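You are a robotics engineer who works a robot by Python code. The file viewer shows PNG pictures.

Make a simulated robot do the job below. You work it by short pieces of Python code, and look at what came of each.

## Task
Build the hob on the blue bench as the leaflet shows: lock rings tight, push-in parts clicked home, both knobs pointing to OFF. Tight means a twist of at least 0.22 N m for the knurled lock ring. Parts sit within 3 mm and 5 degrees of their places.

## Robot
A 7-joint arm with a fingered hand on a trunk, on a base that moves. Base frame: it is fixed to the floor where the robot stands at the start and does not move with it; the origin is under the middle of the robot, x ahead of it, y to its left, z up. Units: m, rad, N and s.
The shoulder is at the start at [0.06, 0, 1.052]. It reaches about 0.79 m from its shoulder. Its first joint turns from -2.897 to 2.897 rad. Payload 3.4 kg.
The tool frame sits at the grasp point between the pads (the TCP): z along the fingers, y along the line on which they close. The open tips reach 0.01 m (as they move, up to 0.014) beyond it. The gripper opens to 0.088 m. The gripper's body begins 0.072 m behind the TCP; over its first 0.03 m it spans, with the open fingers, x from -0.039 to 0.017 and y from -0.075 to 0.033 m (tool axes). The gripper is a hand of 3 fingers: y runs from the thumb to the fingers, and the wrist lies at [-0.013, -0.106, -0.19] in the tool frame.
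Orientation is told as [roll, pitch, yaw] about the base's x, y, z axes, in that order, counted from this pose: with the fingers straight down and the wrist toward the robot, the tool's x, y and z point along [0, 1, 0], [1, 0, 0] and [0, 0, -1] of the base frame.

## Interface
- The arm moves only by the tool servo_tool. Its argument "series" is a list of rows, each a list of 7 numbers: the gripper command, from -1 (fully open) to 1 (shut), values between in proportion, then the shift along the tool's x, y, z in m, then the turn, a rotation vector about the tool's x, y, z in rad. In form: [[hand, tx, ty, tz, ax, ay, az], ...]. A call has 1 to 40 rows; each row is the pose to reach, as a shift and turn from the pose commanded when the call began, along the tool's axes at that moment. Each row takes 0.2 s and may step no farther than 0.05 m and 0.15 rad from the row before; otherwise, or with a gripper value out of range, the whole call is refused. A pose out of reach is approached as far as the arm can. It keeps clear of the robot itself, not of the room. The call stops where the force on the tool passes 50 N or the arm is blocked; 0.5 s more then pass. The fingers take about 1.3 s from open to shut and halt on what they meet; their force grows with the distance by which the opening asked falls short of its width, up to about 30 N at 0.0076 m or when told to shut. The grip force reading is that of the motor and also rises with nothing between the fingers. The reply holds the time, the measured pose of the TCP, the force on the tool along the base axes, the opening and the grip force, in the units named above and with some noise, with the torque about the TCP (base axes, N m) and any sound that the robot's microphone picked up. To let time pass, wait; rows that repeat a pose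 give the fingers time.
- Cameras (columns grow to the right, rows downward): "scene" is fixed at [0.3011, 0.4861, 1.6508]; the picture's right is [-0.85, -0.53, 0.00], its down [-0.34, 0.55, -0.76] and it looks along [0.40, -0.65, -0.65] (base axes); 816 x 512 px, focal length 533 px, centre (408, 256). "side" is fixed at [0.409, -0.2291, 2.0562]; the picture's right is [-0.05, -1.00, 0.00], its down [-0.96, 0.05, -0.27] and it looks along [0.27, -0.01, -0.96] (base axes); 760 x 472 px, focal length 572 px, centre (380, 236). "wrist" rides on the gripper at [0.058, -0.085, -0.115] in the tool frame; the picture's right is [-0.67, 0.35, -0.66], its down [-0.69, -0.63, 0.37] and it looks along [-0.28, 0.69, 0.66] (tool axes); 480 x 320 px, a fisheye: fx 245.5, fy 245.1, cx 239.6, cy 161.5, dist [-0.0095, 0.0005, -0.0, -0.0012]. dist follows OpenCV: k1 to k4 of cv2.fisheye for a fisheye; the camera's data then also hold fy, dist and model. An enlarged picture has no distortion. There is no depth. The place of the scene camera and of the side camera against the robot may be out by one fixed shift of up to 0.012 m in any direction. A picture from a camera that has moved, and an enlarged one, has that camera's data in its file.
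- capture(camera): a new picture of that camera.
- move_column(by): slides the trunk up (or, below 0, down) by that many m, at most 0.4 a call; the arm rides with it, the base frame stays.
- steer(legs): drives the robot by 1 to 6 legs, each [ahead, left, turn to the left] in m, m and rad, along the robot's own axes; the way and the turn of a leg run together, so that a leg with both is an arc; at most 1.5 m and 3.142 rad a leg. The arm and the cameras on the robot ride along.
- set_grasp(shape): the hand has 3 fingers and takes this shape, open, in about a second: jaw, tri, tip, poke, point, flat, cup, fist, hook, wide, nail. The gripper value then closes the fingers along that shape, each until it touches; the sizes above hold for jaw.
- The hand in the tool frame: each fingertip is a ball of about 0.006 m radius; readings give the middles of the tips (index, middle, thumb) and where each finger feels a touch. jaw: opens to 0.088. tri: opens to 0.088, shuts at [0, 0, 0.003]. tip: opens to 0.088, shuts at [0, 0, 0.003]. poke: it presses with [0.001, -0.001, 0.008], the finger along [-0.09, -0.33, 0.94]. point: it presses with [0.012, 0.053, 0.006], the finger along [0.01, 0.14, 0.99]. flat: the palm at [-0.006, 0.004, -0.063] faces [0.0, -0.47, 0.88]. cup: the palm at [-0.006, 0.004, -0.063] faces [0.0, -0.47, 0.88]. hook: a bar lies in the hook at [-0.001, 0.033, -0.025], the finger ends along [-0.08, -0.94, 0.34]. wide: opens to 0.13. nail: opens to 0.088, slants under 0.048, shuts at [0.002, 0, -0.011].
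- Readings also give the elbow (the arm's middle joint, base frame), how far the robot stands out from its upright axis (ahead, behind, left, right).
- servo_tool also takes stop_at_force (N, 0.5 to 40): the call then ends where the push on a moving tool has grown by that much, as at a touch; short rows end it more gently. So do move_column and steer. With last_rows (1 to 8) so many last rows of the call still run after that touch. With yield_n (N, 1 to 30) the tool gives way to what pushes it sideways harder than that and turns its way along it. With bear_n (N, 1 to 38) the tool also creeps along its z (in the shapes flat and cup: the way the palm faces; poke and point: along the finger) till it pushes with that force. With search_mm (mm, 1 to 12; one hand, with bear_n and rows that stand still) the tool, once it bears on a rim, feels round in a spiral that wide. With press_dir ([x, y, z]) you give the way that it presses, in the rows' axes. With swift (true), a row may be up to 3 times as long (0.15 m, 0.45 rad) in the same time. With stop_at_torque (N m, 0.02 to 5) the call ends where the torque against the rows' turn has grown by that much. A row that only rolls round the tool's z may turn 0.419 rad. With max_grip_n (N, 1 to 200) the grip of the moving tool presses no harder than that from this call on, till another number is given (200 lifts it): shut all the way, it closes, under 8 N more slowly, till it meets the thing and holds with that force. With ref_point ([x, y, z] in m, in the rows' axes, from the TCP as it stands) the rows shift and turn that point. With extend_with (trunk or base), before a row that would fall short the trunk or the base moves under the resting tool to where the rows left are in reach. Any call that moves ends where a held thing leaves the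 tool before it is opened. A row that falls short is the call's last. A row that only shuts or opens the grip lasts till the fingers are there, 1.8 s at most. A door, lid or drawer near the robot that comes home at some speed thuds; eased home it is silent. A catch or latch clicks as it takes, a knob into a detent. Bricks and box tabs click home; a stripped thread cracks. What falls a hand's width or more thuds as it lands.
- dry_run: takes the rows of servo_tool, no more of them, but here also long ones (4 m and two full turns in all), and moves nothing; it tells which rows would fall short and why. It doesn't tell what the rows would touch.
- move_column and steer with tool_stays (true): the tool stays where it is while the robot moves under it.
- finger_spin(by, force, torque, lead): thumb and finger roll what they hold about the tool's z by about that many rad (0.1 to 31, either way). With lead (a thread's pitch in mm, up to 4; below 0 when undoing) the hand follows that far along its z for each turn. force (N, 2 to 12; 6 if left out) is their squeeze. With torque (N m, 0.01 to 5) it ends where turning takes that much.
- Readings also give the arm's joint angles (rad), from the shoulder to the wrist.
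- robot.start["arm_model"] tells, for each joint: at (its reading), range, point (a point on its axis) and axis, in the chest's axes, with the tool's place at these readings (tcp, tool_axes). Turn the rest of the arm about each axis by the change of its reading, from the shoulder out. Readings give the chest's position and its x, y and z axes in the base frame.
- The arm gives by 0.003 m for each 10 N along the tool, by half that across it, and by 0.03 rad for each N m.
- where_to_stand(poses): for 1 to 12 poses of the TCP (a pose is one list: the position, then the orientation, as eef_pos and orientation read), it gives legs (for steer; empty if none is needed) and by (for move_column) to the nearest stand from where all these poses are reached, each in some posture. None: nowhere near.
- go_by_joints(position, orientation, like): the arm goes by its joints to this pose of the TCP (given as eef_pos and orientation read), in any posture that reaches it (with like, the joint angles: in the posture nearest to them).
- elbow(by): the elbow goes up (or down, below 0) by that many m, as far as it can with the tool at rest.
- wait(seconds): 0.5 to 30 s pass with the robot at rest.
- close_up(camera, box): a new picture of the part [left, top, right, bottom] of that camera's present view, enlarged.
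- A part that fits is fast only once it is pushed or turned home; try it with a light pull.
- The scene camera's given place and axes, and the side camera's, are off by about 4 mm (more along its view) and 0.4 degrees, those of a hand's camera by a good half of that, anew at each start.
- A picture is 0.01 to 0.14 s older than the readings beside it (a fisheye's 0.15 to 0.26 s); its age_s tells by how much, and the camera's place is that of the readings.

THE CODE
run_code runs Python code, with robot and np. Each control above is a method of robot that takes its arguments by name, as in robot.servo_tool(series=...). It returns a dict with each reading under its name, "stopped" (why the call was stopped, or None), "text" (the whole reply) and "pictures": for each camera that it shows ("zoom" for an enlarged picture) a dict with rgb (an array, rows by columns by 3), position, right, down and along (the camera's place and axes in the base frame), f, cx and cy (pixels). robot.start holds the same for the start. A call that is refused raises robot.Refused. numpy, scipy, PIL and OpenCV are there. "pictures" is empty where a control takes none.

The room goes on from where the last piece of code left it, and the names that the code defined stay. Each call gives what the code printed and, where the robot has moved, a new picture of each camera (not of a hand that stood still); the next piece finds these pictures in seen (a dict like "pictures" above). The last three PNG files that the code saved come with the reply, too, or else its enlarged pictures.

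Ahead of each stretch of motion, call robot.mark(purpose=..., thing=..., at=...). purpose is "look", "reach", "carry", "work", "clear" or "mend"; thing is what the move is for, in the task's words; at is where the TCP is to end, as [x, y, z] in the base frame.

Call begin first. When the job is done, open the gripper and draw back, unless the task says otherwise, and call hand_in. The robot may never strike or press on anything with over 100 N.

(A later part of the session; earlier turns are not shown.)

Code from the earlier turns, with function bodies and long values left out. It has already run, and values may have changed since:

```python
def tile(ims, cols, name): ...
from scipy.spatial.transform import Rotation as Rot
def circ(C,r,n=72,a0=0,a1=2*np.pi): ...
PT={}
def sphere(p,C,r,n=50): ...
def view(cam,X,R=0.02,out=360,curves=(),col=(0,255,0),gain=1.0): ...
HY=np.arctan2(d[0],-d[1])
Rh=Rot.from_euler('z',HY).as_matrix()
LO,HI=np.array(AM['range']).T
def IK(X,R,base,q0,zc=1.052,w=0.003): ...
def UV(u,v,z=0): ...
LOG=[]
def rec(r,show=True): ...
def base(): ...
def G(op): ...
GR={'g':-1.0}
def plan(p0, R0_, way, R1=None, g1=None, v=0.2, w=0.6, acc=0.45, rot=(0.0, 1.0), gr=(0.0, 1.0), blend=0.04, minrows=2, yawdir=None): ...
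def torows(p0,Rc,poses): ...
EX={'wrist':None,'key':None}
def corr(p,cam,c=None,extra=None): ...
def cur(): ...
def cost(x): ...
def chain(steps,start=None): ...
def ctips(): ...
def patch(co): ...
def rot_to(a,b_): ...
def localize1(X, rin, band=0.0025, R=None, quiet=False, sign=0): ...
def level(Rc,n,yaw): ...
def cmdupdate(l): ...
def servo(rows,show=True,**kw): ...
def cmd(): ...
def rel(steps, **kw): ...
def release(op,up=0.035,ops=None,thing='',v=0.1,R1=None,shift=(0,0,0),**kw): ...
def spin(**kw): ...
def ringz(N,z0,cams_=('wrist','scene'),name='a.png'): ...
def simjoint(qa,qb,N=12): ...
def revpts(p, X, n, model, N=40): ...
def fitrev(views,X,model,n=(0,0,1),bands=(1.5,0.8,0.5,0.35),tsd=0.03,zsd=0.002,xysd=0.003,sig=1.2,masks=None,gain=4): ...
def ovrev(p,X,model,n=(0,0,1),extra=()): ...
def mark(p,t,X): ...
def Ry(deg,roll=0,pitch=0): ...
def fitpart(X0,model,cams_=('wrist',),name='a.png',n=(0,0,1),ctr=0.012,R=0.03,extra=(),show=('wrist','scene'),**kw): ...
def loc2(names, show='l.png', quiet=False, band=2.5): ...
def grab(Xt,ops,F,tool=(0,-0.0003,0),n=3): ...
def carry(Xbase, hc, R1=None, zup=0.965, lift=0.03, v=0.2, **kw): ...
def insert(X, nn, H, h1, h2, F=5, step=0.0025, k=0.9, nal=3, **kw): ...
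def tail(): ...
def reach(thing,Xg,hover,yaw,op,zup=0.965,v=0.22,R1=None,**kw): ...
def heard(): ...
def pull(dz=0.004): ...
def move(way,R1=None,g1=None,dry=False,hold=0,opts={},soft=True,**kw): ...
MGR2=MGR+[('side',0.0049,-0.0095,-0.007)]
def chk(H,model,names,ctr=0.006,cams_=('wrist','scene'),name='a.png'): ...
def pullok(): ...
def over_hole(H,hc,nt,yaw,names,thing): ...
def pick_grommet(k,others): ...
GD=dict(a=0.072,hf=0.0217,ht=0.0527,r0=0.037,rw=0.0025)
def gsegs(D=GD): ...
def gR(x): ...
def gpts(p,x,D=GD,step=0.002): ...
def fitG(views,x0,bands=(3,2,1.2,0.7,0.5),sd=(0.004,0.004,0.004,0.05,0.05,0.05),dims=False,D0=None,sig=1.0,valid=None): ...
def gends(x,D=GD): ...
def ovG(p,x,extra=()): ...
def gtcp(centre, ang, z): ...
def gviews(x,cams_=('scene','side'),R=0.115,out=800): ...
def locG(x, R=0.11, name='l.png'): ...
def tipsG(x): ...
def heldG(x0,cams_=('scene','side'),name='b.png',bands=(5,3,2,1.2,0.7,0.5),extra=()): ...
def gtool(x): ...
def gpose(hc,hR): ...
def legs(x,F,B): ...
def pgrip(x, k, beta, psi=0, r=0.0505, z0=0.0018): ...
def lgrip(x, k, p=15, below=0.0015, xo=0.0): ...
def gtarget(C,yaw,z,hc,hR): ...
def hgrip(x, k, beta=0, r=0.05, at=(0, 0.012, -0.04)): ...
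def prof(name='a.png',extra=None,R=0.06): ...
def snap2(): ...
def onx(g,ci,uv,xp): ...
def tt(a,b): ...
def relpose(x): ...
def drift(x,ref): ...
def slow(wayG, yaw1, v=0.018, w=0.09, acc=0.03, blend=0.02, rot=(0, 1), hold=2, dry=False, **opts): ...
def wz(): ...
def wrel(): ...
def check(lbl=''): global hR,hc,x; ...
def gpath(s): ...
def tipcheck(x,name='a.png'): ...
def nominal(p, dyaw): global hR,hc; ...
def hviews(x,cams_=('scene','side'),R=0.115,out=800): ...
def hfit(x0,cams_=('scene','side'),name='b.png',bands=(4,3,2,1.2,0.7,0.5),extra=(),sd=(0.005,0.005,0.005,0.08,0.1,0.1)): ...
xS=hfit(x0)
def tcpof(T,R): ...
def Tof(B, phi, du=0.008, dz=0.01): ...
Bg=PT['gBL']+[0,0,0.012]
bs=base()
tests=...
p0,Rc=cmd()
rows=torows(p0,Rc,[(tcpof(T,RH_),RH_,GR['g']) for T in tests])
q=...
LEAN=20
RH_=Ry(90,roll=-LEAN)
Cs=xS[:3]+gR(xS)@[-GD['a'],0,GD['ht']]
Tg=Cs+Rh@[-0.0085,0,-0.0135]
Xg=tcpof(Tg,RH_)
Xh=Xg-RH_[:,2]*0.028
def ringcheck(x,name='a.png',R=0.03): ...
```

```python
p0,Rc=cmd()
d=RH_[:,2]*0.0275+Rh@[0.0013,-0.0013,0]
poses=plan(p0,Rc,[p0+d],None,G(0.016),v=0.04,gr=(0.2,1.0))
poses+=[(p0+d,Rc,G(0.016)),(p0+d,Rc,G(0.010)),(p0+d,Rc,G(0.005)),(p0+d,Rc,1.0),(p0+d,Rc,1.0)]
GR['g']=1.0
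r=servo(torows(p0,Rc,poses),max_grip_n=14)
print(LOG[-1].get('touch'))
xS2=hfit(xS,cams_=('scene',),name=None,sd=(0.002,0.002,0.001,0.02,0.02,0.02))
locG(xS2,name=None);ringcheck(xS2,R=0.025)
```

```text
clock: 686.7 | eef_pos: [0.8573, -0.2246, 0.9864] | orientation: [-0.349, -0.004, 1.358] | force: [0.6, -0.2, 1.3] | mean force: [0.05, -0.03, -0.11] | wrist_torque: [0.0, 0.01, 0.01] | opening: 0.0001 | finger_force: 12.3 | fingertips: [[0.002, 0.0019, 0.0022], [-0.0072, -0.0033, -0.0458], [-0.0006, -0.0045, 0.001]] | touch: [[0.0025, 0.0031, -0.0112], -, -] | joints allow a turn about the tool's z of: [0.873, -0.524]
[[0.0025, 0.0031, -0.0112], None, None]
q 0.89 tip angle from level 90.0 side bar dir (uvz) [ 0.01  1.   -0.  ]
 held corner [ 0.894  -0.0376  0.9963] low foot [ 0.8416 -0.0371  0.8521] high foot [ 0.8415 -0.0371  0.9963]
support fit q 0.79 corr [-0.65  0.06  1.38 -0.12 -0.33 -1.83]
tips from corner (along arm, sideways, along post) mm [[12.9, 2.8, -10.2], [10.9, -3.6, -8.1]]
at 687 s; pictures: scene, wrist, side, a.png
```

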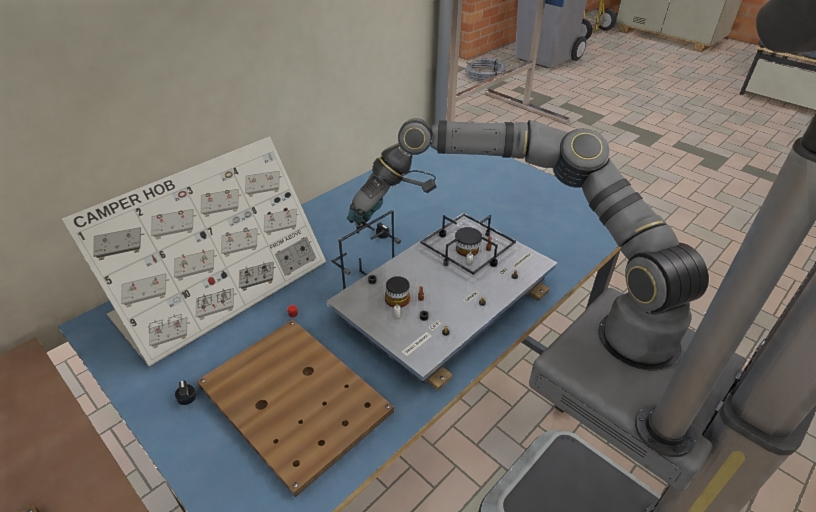

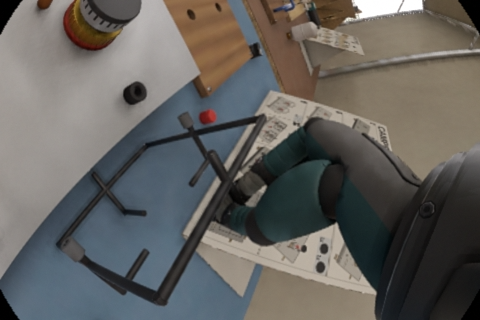

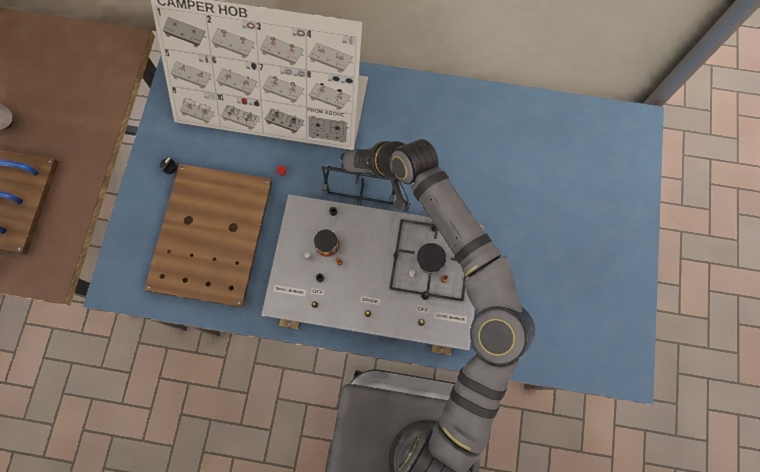

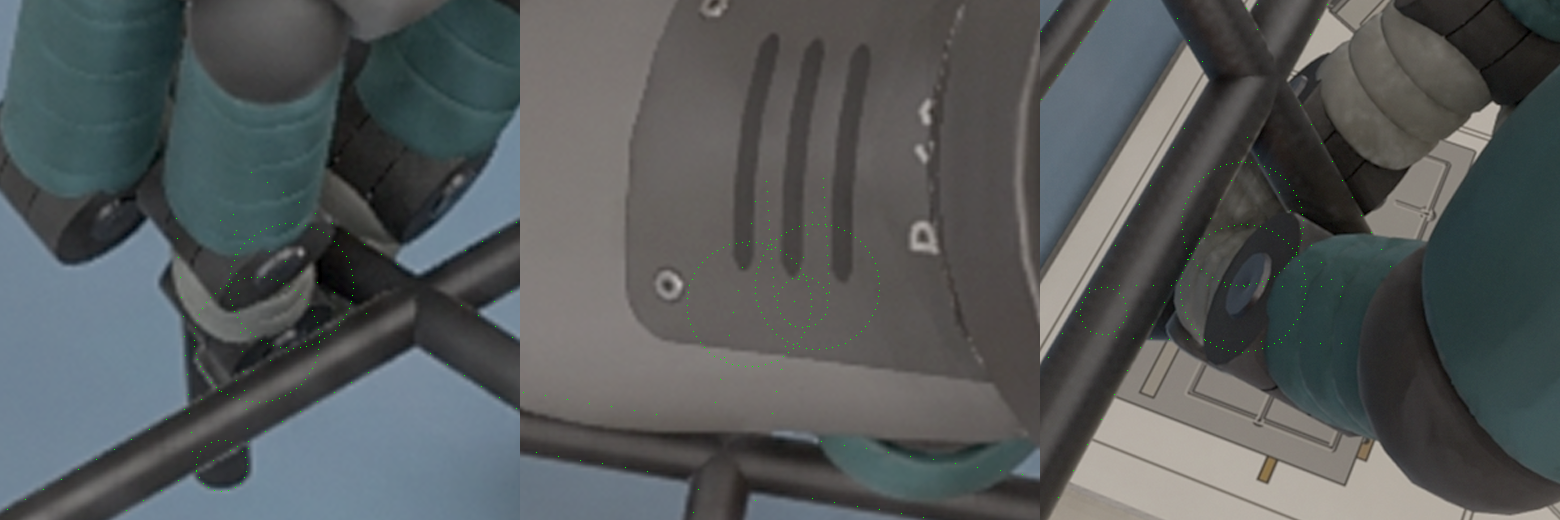

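```python
p0,Rc=cmd()
mark('carry','pan support',tcpof(Tof(PT['gBL'],0),RH_))
r=move([p0+Rh@[-0.010,0,0.007],p0+Rh@[-0.016,0,0.016],p0+Rh@[-0.016,0,0.036]],None,None,v=0.014,acc=0.04,blend=0.006,hold=3)
print(LOG[-1].get('touch'))
def xof(C,phi,yaw=None):
    yaw=HY if yaw is None else yaw
    y=np.r_[0,0,0,yaw,np.radians(phi)*np.array([-np.sin(yaw),np.cos(yaw)])];y[:3]=np.array(C)-gR(y)@[-GD['a'],0,GD['ht']];return y
def hang(phi0,yaws=(0,),cams_=('scene','side'),name='b.png',dphi=(-8,-4,0,4,8),extra=()):
    T=ctips()[[0,2]].mean(0);best=None
    vs=None
    for dp in dphi:
      for yw in yaws:
        y=xof(T,phi0+dp,HY+np.radians(yw));y[:3]+=gR(y)@[-0.009,0,0.008]
        if vs is None: vs=hviews(y,cams_,R=0.125,out=700)
        y,q_=fitG(vs,y,bands=(5,3,2,1.2),sd=(0.005,0.005,0.005,0.1,0.1,0.1))
        if best is None or q_>best[0]: best=(q_,y)
    y=hfit(best[1],cams_,name=name,bands=(2,1.2,0.7,0.5),extra=extra)
    C=y[:3]+gR(y)@[-GD['a'],0,GD['ht']];print(' tips from corner',np.round((T-C)@gR(y)*1e3,1));return y
EX['key']=None
xH=hang(77,yaws=(-6,0,6))
```

```text
clock: 691.3 | eef_pos: [0.8409, -0.2204, 1.0235] | orientation: [-0.349, -0.004, 1.358] | force: [-0.8, 0.3, -1.9] | mean force: [-0.38, 0.36, -1.66] | wrist_torque: [0.0, 0.04, -0.02] | opening: 0.0001 | finger_force: 14.1 | fingertips: [[0.0028, -0.0032, 0.001], [-0.0064, -0.0021, -0.049], [-0.0052, 0.0003, 0.0005]] | touch: [[0.0013, 0.0021, -0.0121], -, [-0.0008, -0.0018, -0.0078]] | joints allow a turn about the tool's z of: [1.047, -0.524]
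[[0.0013, 0.0021, -0.0121], None, [-0.0008, -0.0018, -0.0078]]
q 0.72 tip angle from level 78.8 side bar dir (uvz) [ 0.084  0.996 -0.038]
 held corner [ 0.878  -0.0348  1.0315] low foot [ 0.8542 -0.0385  0.88  ] high foot [ 0.8266 -0.0308  1.0213]
 tips from corner [  6.8  -2.4 -10.4]
at 691 s; pictures: scene, wrist, side, b.png
```

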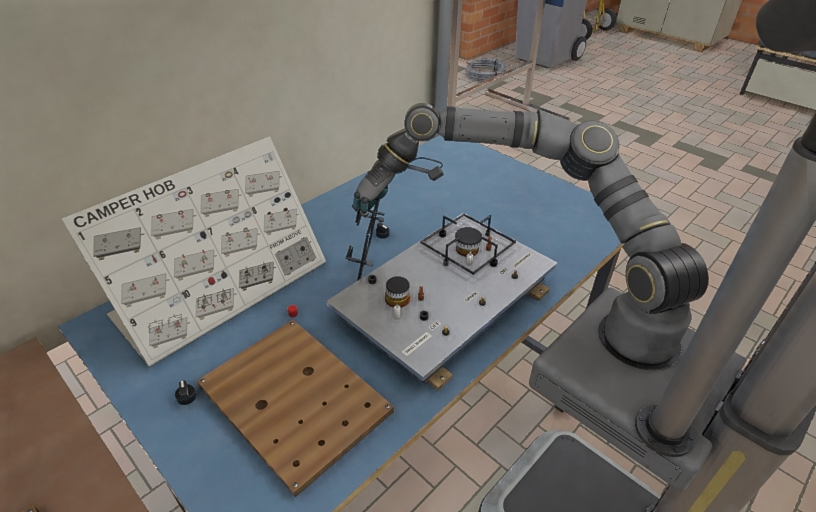

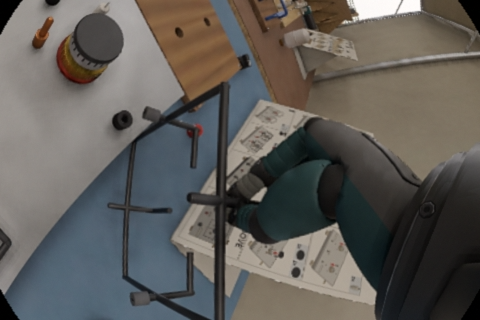

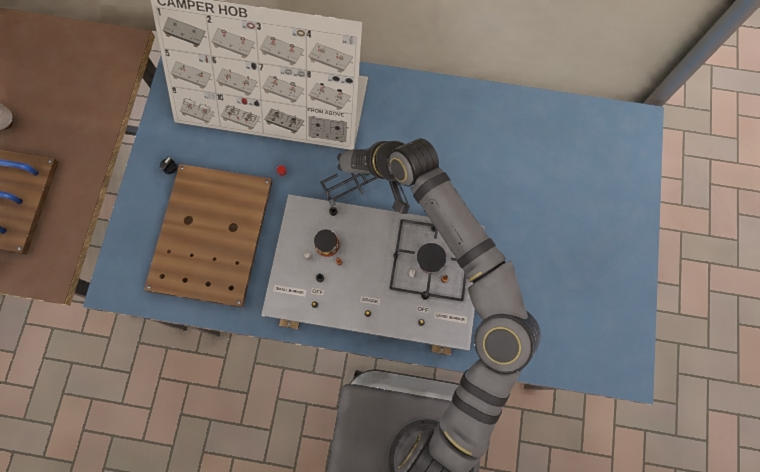

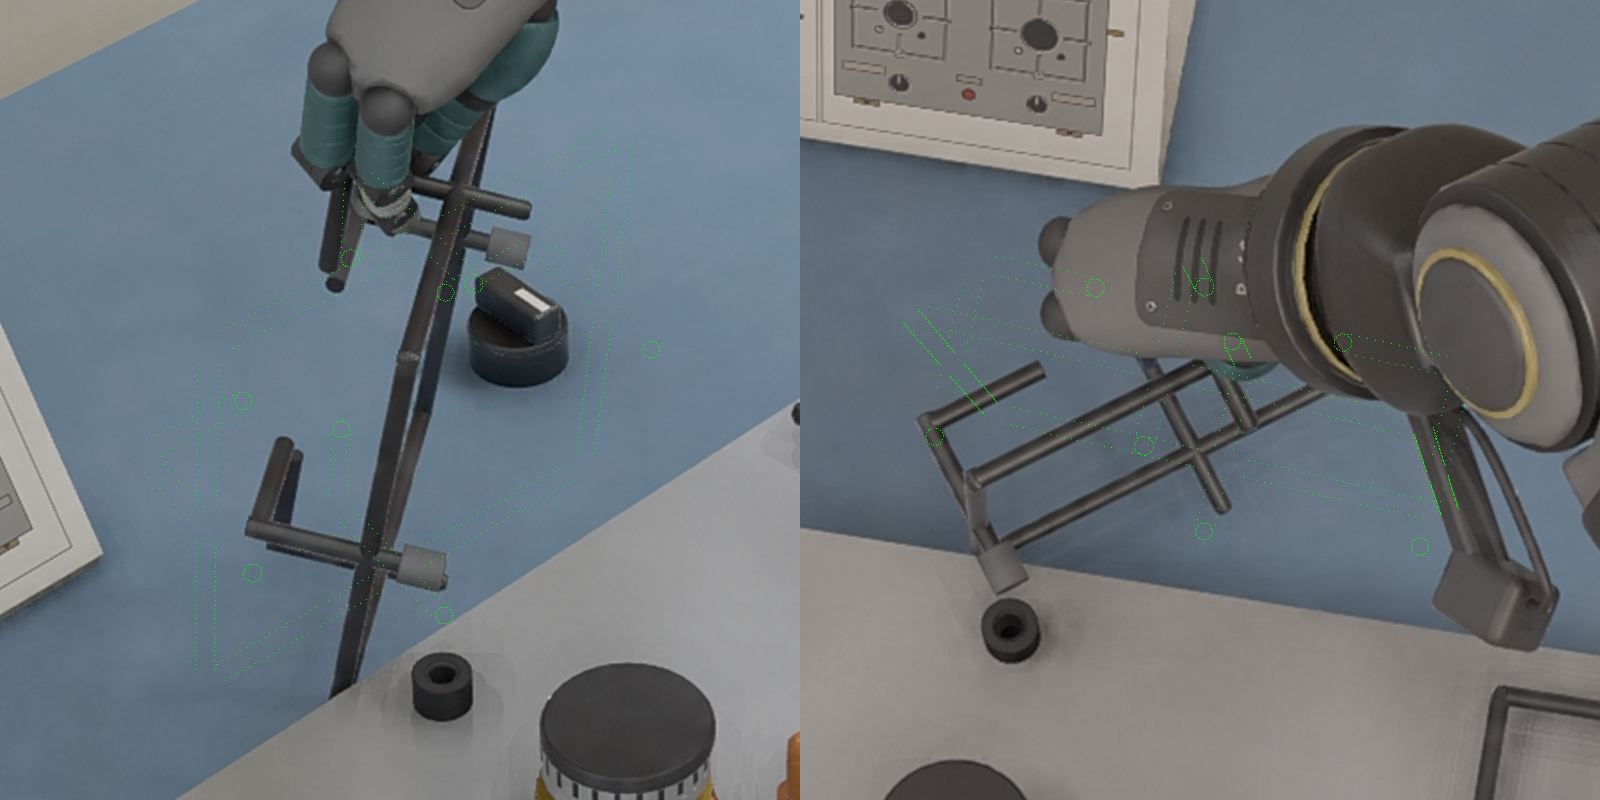

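```python
A_=corr(robot.close_up(camera='scene',box=[310,175,440,305])['pictures']['zoom'],'scene')
xH=hang(80,yaws=(28,35,42),dphi=(-4,0,4,8))
def comoff(x):
    Rg=gR(x);com=x[:3]+Rg@[0,0,0.0272];pc,Rc=cur();t=LOG[-1].get('touch')
    print('com uv',np.round(Rh.T@com,4),'touch uv',[np.round(Rh.T@(pc+Rc@np.array(a_)),4).tolist() for a_ in t if a_ is not None] if t else None,'yaw of side bar',round(np.degrees(np.arctan2(-(Rh.T@Rg)[0,1],(Rh.T@Rg)[1,1])),1))
comoff(xH);ringcheck(xH,R=0.025)
```

```text
q 0.79 tip angle from level 78.4 side bar dir (uvz) [-0.601  0.799 -0.026]
 held corner [ 0.8741 -0.0283  1.0378] low foot [ 0.8586 -0.0449  0.886 ] high foot [ 0.8332 -0.0595  1.0272]
 tips from corner [ 12.8  -3.2 -12. ]
com uv [ 0.8671 -0.0361  0.9621] touch uv [[0.8628, -0.0339, 1.0343], [0.8663, -0.0377, 1.031]] yaw of side bar 37.0
tips from corner (along arm, sideways, along post) mm [[13.5, -2.4, -16.2], [12.0, -4.1, -7.8]]
at 691 s; pictures: b.png, a.png
```

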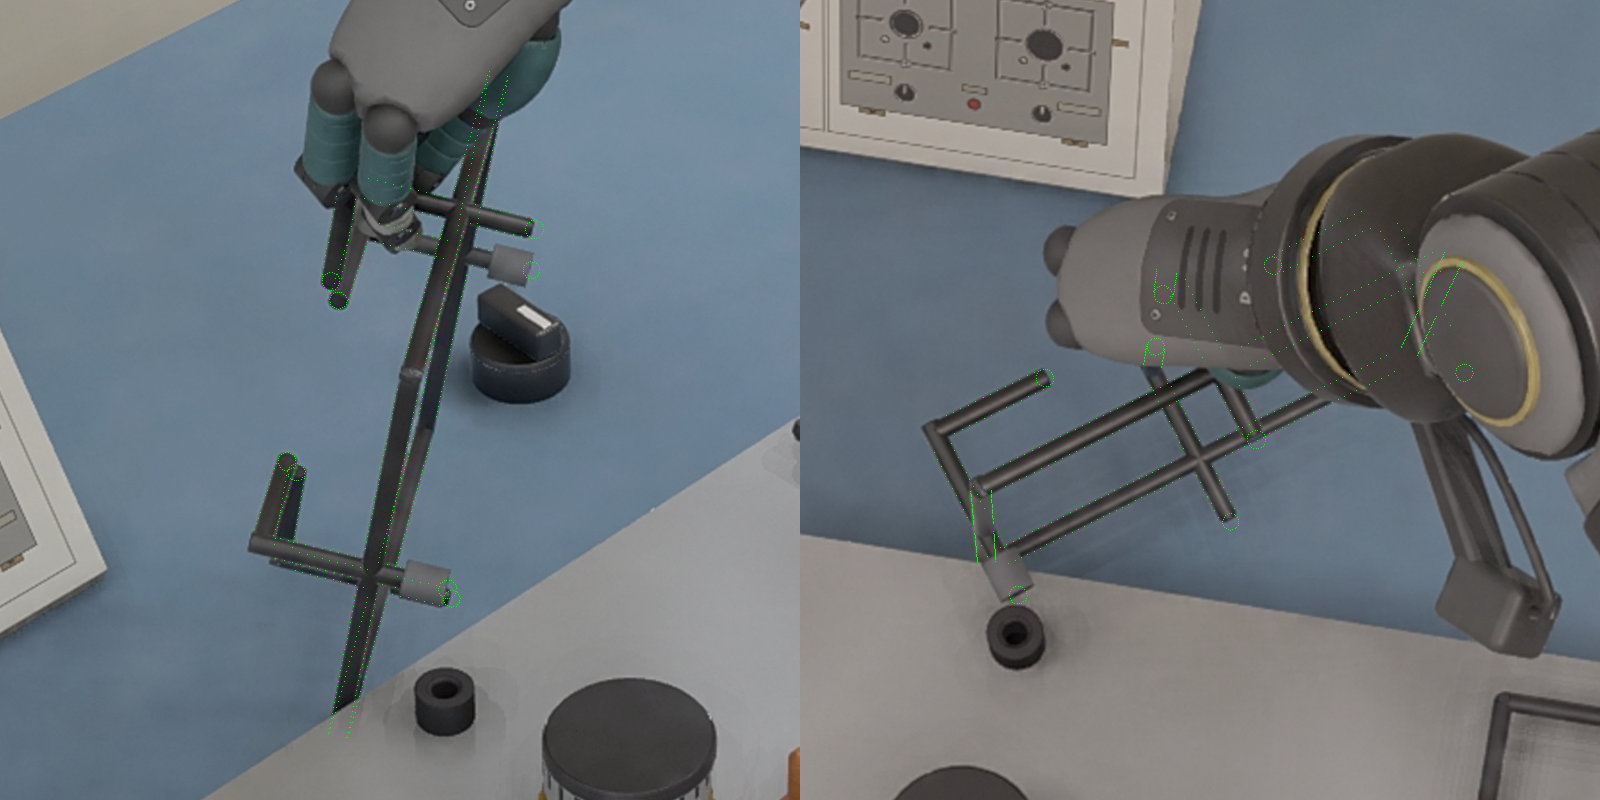

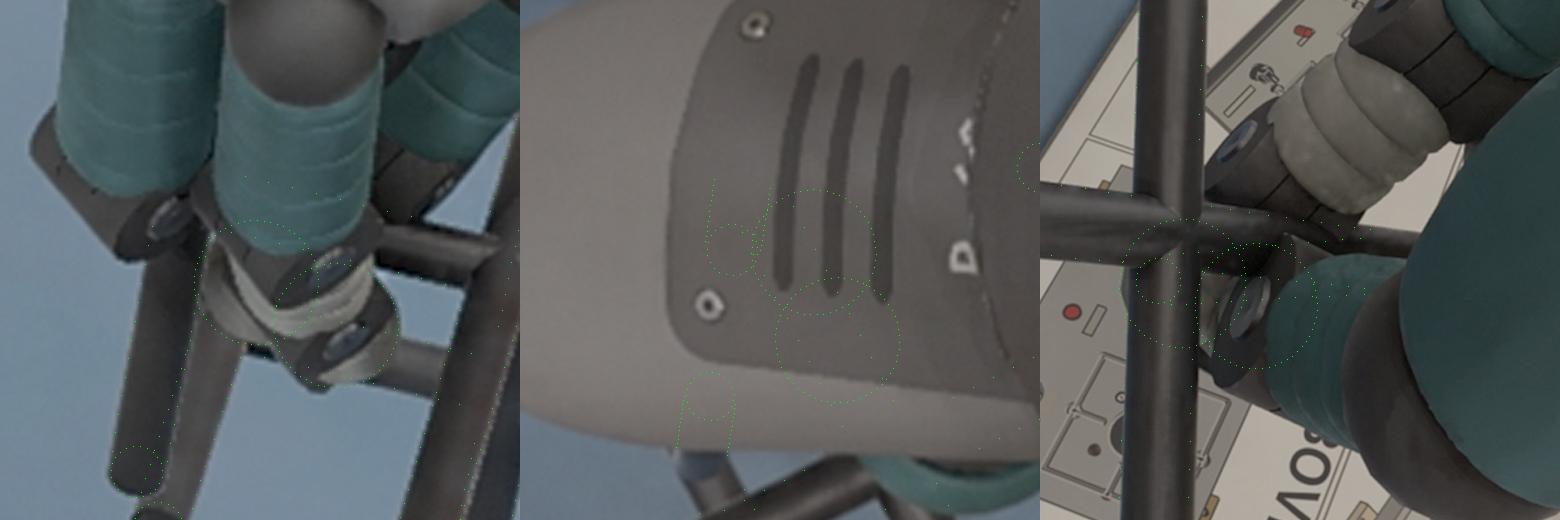

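```python
def lowend(x): return x[:3]+gR(x)@[GD['a'],0,0.001]
def sideyaw(x): Rg=Rh.T@gR(x);return np.arctan2(-Rg[0,1],Rg[1,1])
GTOP=PT['gBL']+[0,0,0.011]
p0,Rc=cmd();Rz_=Rot.from_euler('z',-sideyaw(xH)).as_matrix();R1=Rz_@Rc
off=Rz_@(lowend(xH)-p0);p1=GTOP+[0,0,0.011]-off
print(np.round(Rh.T@p0,4),np.round(Rh.T@p1,4))
way=[np.r_[(p0+Rh@[0.004,0,0])[:2],p1[2]+0.002],p1]
rows=move(way,R1,None,v=0.03,acc=0.05,w=0.3,rot=(0,0.75),blend=0.012,hold=3,dry=True)
```

```text
[ 0.8683 -0.0364  1.023 ] [0.814  0.0098 1.0685]
28 every row is in reach
at 691 s; pictures: scene, wrist, side
```

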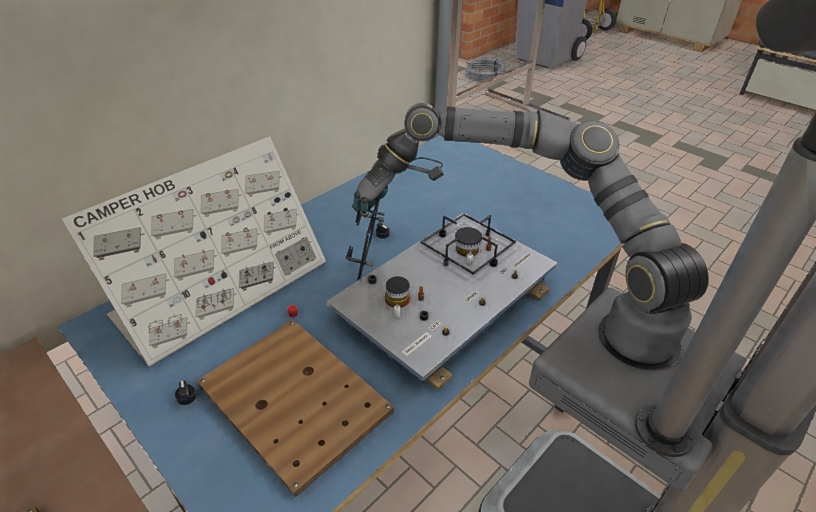

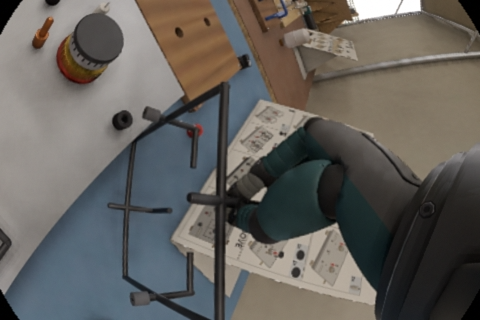

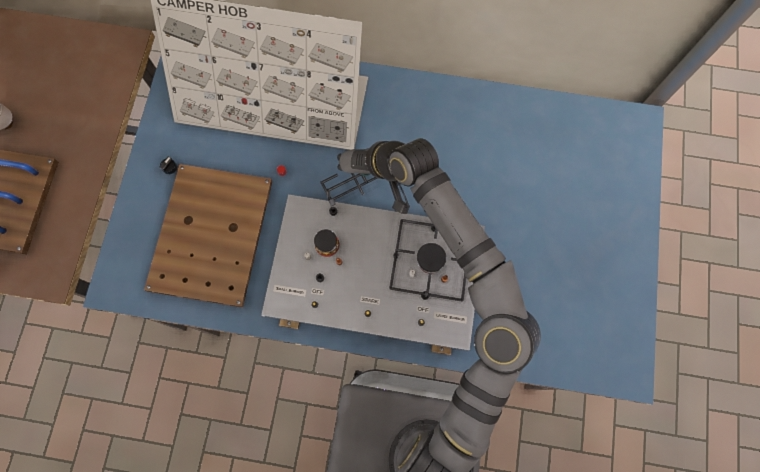

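```python
r=move(way,R1,None,v=0.03,acc=0.05,w=0.3,rot=(0,0.75),blend=0.012,hold=3)
print(LOG[-1].get('touch'))
def hang2(phi,yaws=(0,),dphi=(0,),cams_=('scene','side'),name='b.png',tc=(0.0128,-0.003,-0.012)):
    T=ctips()[[0,2]].mean(0);best=None;vs=None
    for dp in dphi:
      for yw in yaws:
        y=xof(T,phi+dp,HY+np.radians(yw));y[:3]-=gR(y)@np.array(tc)
        if vs is None: vs=hviews(y,cams_,R=0.125,out=700)
        y,q_=fitG(vs,y,bands=(5,3,2,1.2),sd=(0.005,0.005,0.005,0.1,0.1,0.1))
        if best is None or q_>best[0]: best=(q_,y)
    y=hfit(best[1],cams_,name=name,bands=(2,1.2,0.7,0.5))
    C=y[:3]+gR(y)@[-GD['a'],0,GD['ht']];print(' tips from corner',np.round((T-C)@gR(y)*1e3,1),'| low end from grommet top (u,v,z) mm',np.round(Rh.T@(lowend(y)-GTOP)*1e3,1),'| side yaw',round(np.degrees(sideyaw(y)),1));return y
def legview(x,name='a.png',P=None):
    P=GTOP if P is None else P
    tile([ovG(view(c,P+[0,0,0.004],0.02,520,gain=1.7),x,[circ(P,0.005),circ(P,0.0084)]) for c in ('scene','side','wrist')],3,name)
EX['key']=None
xH=hang2(78.4,yaws=(-5,0,5));legview(xH)
```

```text
clock: 697.5 | eef_pos: [0.7987, -0.1627, 1.0694] | orientation: [-0.349, 0.0, 0.711] | force: [0.3, 0.4, -1.4] | mean force: [-0.04, -0.01, -1.97] | wrist_torque: [0.01, -0.02, 0.0] | opening: 0.0001 | finger_force: 14.4 | fingertips: [[0.0012, -0.001, 0.002], [-0.0064, -0.0021, -0.049], [-0.0041, 0.0007, -0.0001]] | touch: [[0.0013, 0.0033, -0.0129], -, [-0.0019, -0.0015, -0.0069]] | joints allow a turn about the tool's z of: [2.094, -1.047]
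[[0.0013, 0.0033, -0.0129], None, [-0.0019, -0.0015, -0.0069]]
q 0.86 tip angle from level 79.4 side bar dir (uvz) [0.051 0.999 0.004]
 held corner [0.8237 0.0121 1.0837] low foot [0.7986 0.014  0.9323] high foot [0.7721 0.0148 1.074 ]
 tips from corner [ 14.1  -4.  -11.8] | low end from grommet top (u,v,z) mm [-2.5  5.1 11.8] | side yaw -2.9
at 698 s; pictures: scene, wrist, side, b.png, a.png
```

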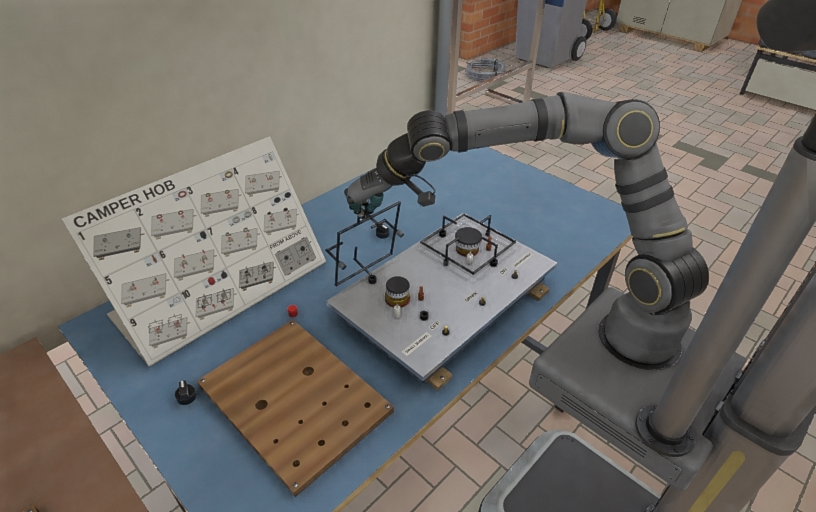

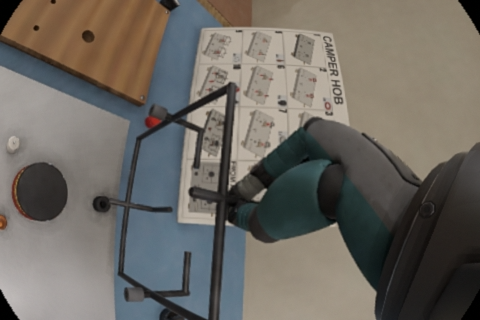

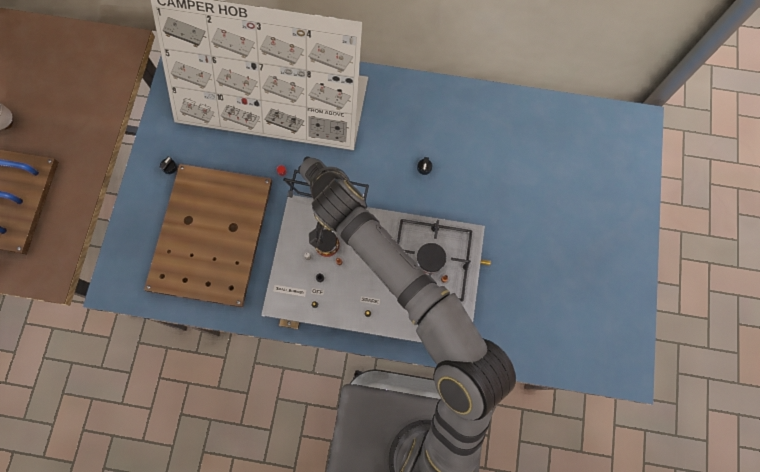

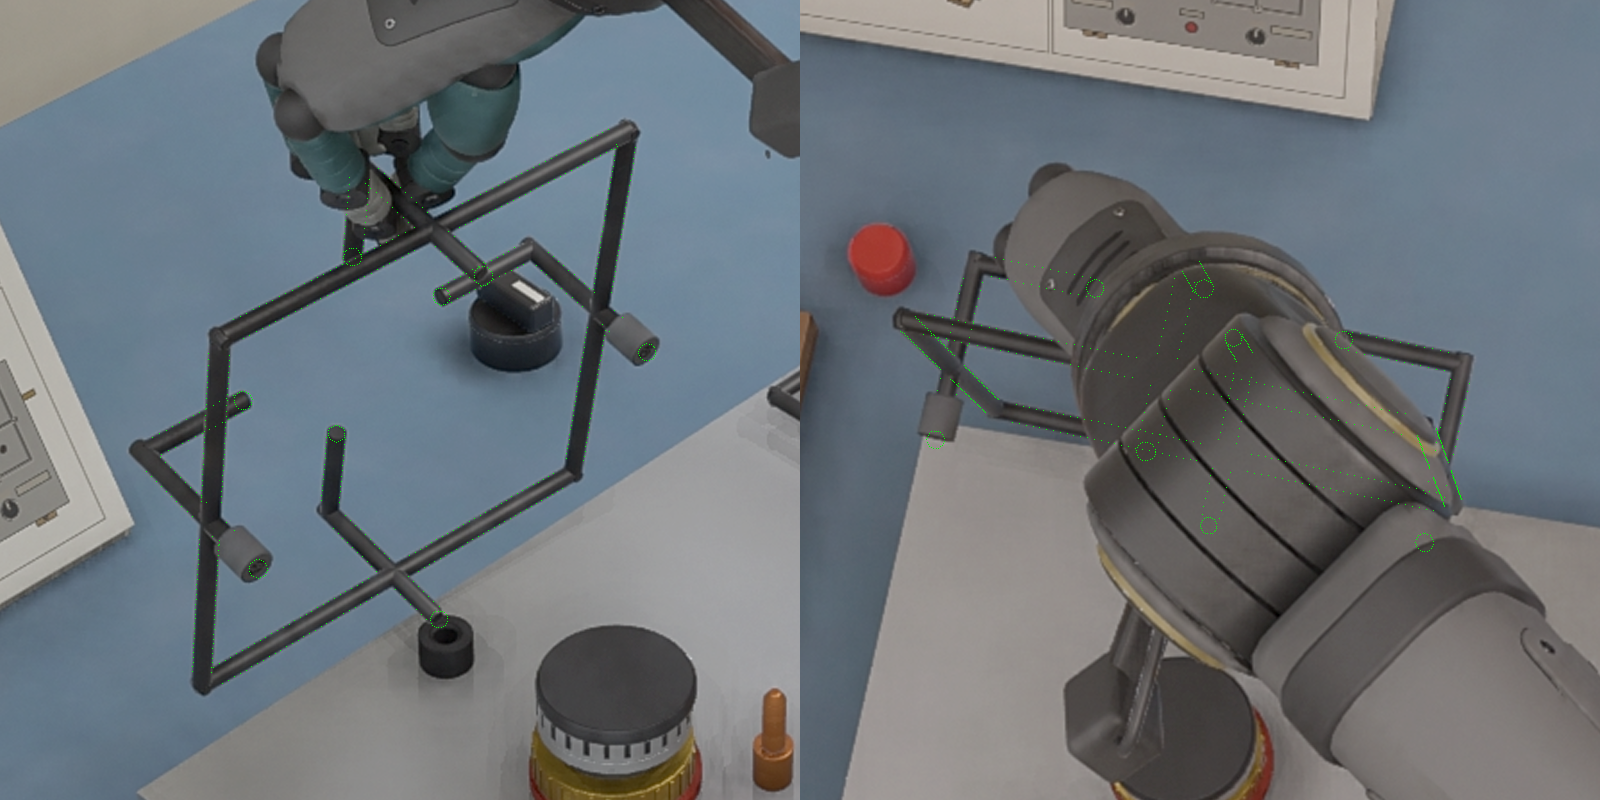

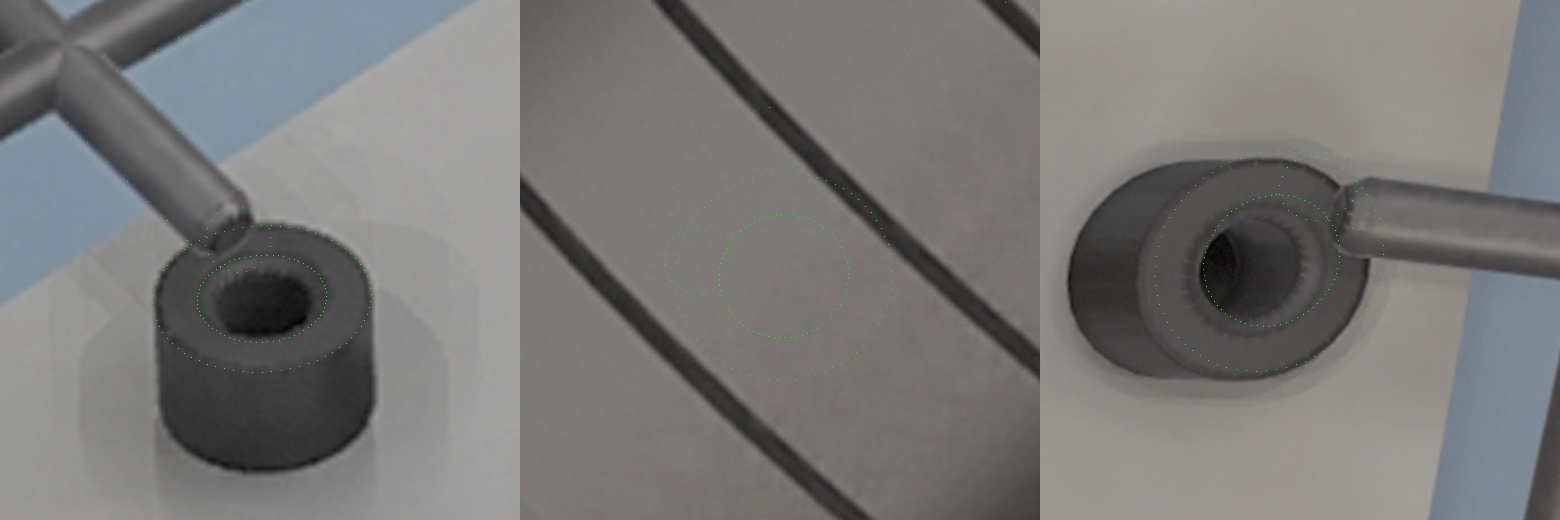

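```python
p0,Rc=cmd();e=Rh.T@(lowend(xH)-GTOP)
d1=Rh@[-0.001-e[0],-e[1]+0.0003,0];dz=0.0007-e[2]
r=move([p0+d1+[0,0,-0.005],p0+d1+[0,0,dz]],None,None,v=0.008,acc=0.02,blend=0.003,hold=3)
print(LOG[-1].get('touch'))
EX['key']=None
xH=hang2(79.5,tc=(0.014,-0.004,-0.012),name=None);legview(xH)
```

```text
clock: 700.8 | eef_pos: [0.7982, -0.1687, 1.0599] | orientation: [-0.349, 0.0, 0.711] | force: [0.2, 0.5, 0.3] | mean force: [0.28, 0.17, -0.32] | wrist_torque: [0.03, -0.04, -0.02] | opening: 0.0001 | finger_force: 13.7 | fingertips: [[0.0022, -0.0026, 0.0012], [-0.0064, -0.0021, -0.049], [-0.0036, 0.0023, -0.0011]] | touch: [[0.002, 0.0029, -0.0137], -, [-0.0011, 0.0005, -0.0074]] | joints allow a turn about the tool's z of: [2.094, -1.047]
[[0.002, 0.0029, -0.0137], None, [-0.0011, 0.0005, -0.0074]]
q 0.86 tip angle from level 79.0 side bar dir (uvz) [ 0.037  0.999 -0.001]
 held corner [0.8248 0.0079 1.0745] low foot [0.8008 0.0087 0.9229] high foot [0.7732 0.0098 1.0644]
 tips from corner [ 13.   -4.3 -10.9] | low end from grommet top (u,v,z) mm [-0.3 -0.2  2.4] | side yaw -2.1
at 701 s; pictures: scene, wrist, side, a.png
```

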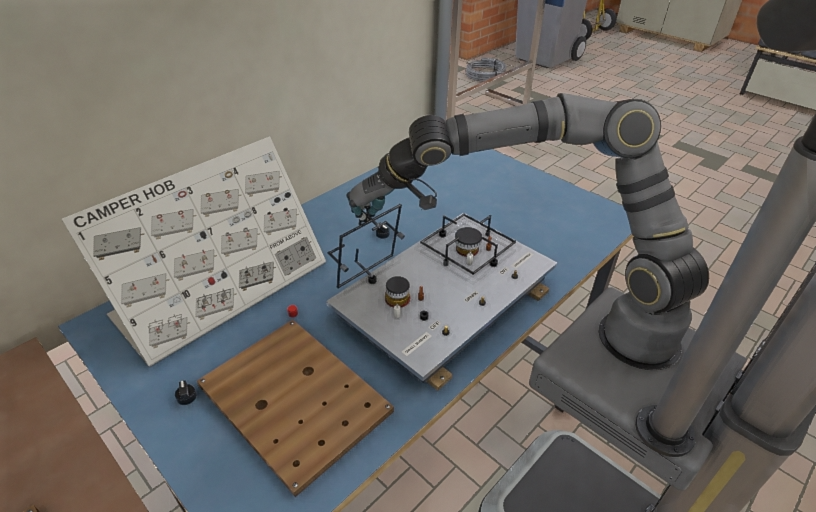

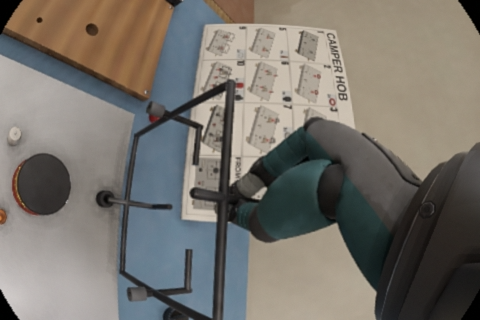

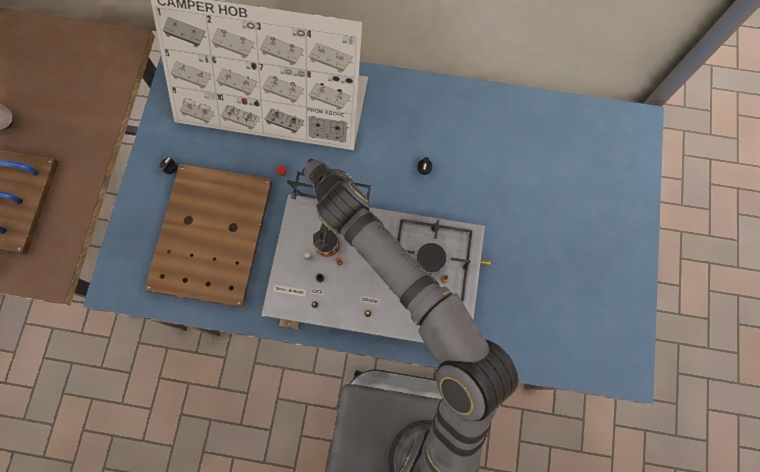

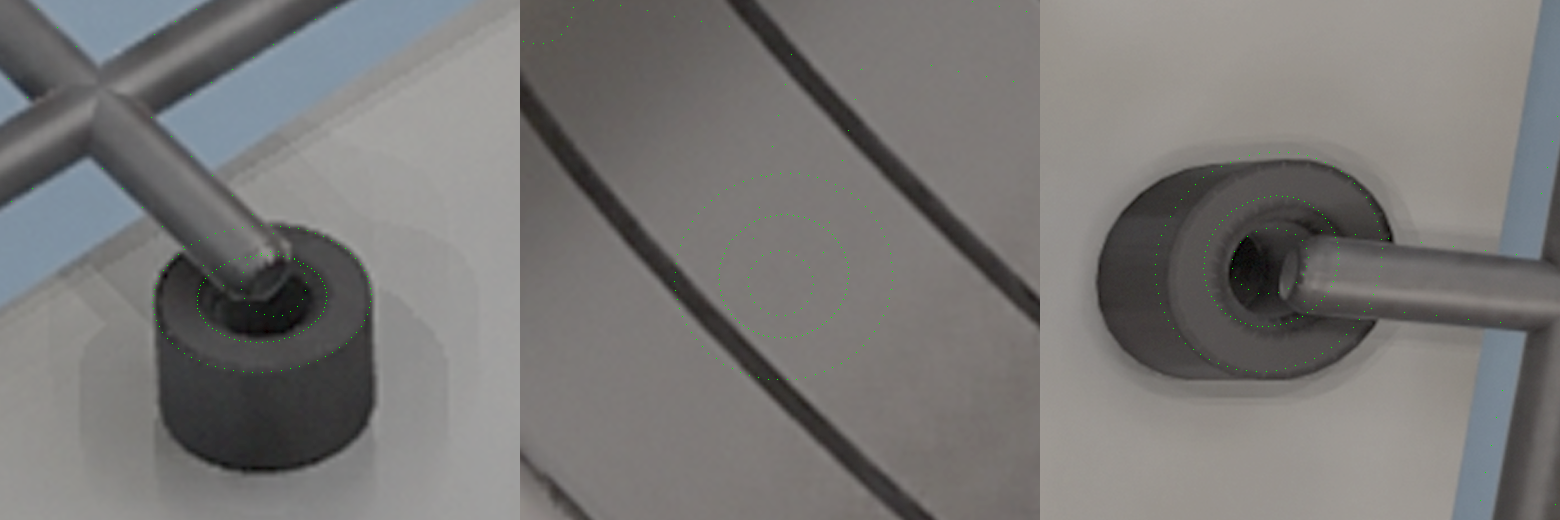

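```python
PH=[0,10,20,30,45,60,70,79]
def Tarc(phi):
    f=lambda v:np.interp(phi,PH,v)*1e-3
    B=GTOP+Rh@[f([0,-1,-1.2,-1.4,-1.5,-1.5,-1.0,-0.3]),0,f([-10,-8,-5.8,-4.2,-2.5,-0.8,0.7,2.4])]
    return Tof(B,phi,du=f([12,12,12,11.8,11.5,11.2,11,10.9]),dz=f([14.5,14.5,15,15,15,14.8,14.2,13]))
def swing(ph0,ph1,n,corr_=(0,0,0),hold=2,**kw):
    p0,Rc=cmd();t=np.arange(1,n+1)/n;vv=np.minimum(1,np.minimum((t-.5/n)/0.2,(1-t+.5/n)/0.2));s=np.cumsum(vv)/vv.sum()
    poses=[(p0+Tarc(ph0+(ph1-ph0)*k)-Tarc(ph0)+Rh@np.array(corr_)*k,Rc,GR['g']) for k in s];poses+=[poses[-1]]*hold
    print('max step mm',round(max(np.linalg.norm(a_[0]-b_[0]) for a_,b_ in zip(poses,poses[1:]))*1e3,1))
    return servo(torows(p0,Rc,poses),**kw)
r=swing(79,48,24,stop_at_force=8)
print(LOG[-1].get('touch'))
EX['key']=None
xH=hang2(48,dphi=(-3,0,3),tc=(0.015,-0.004,-0.0115));legview(xH)
```

```text
max step mm 4.0
clock: 706.2 | eef_pos: [0.7278, -0.1535, 1.0396] | orientation: [-0.349, 0.0, 0.711] | force: [0.5, -0.5, -2.1] | mean force: [0.46, -0.09, -1.5] | wrist_torque: [-0.02, 0.0, -0.02] | opening: 0.0001 | finger_force: 14.3 | fingertips: [[0.0028, -0.0014, 0.002], [-0.0064, -0.0021, -0.049], [-0.0036, 0.0023, -0.0011]] | touch: [[0.0028, 0.0023, -0.0154], [-0.0119, 0.0063, -0.0255], [0.0002, -0.0025, -0.0166]] | joints allow a turn about the tool's z of: [2.443, -1.745]
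[[0.0028, 0.0023, -0.0154], [-0.0119, 0.0063, -0.0255], [0.0002, -0.0025, -0.0166]]
q 0.59 tip angle from level 47.2 side bar dir (uvz) [0.081 0.997 0.017]
 held corner [0.7411 0.0103 1.0591] low foot [0.8006 0.0079 0.9176] high foot [0.7028 0.014  1.0234]
 tips from corner [ 17.   -5.5 -11.5] | low end from grommet top (u,v,z) mm [-0.8 -1.1 -2.4] | side yaw -4.7
at 706 s; pictures: scene, wrist, side, b.png, a.png
```

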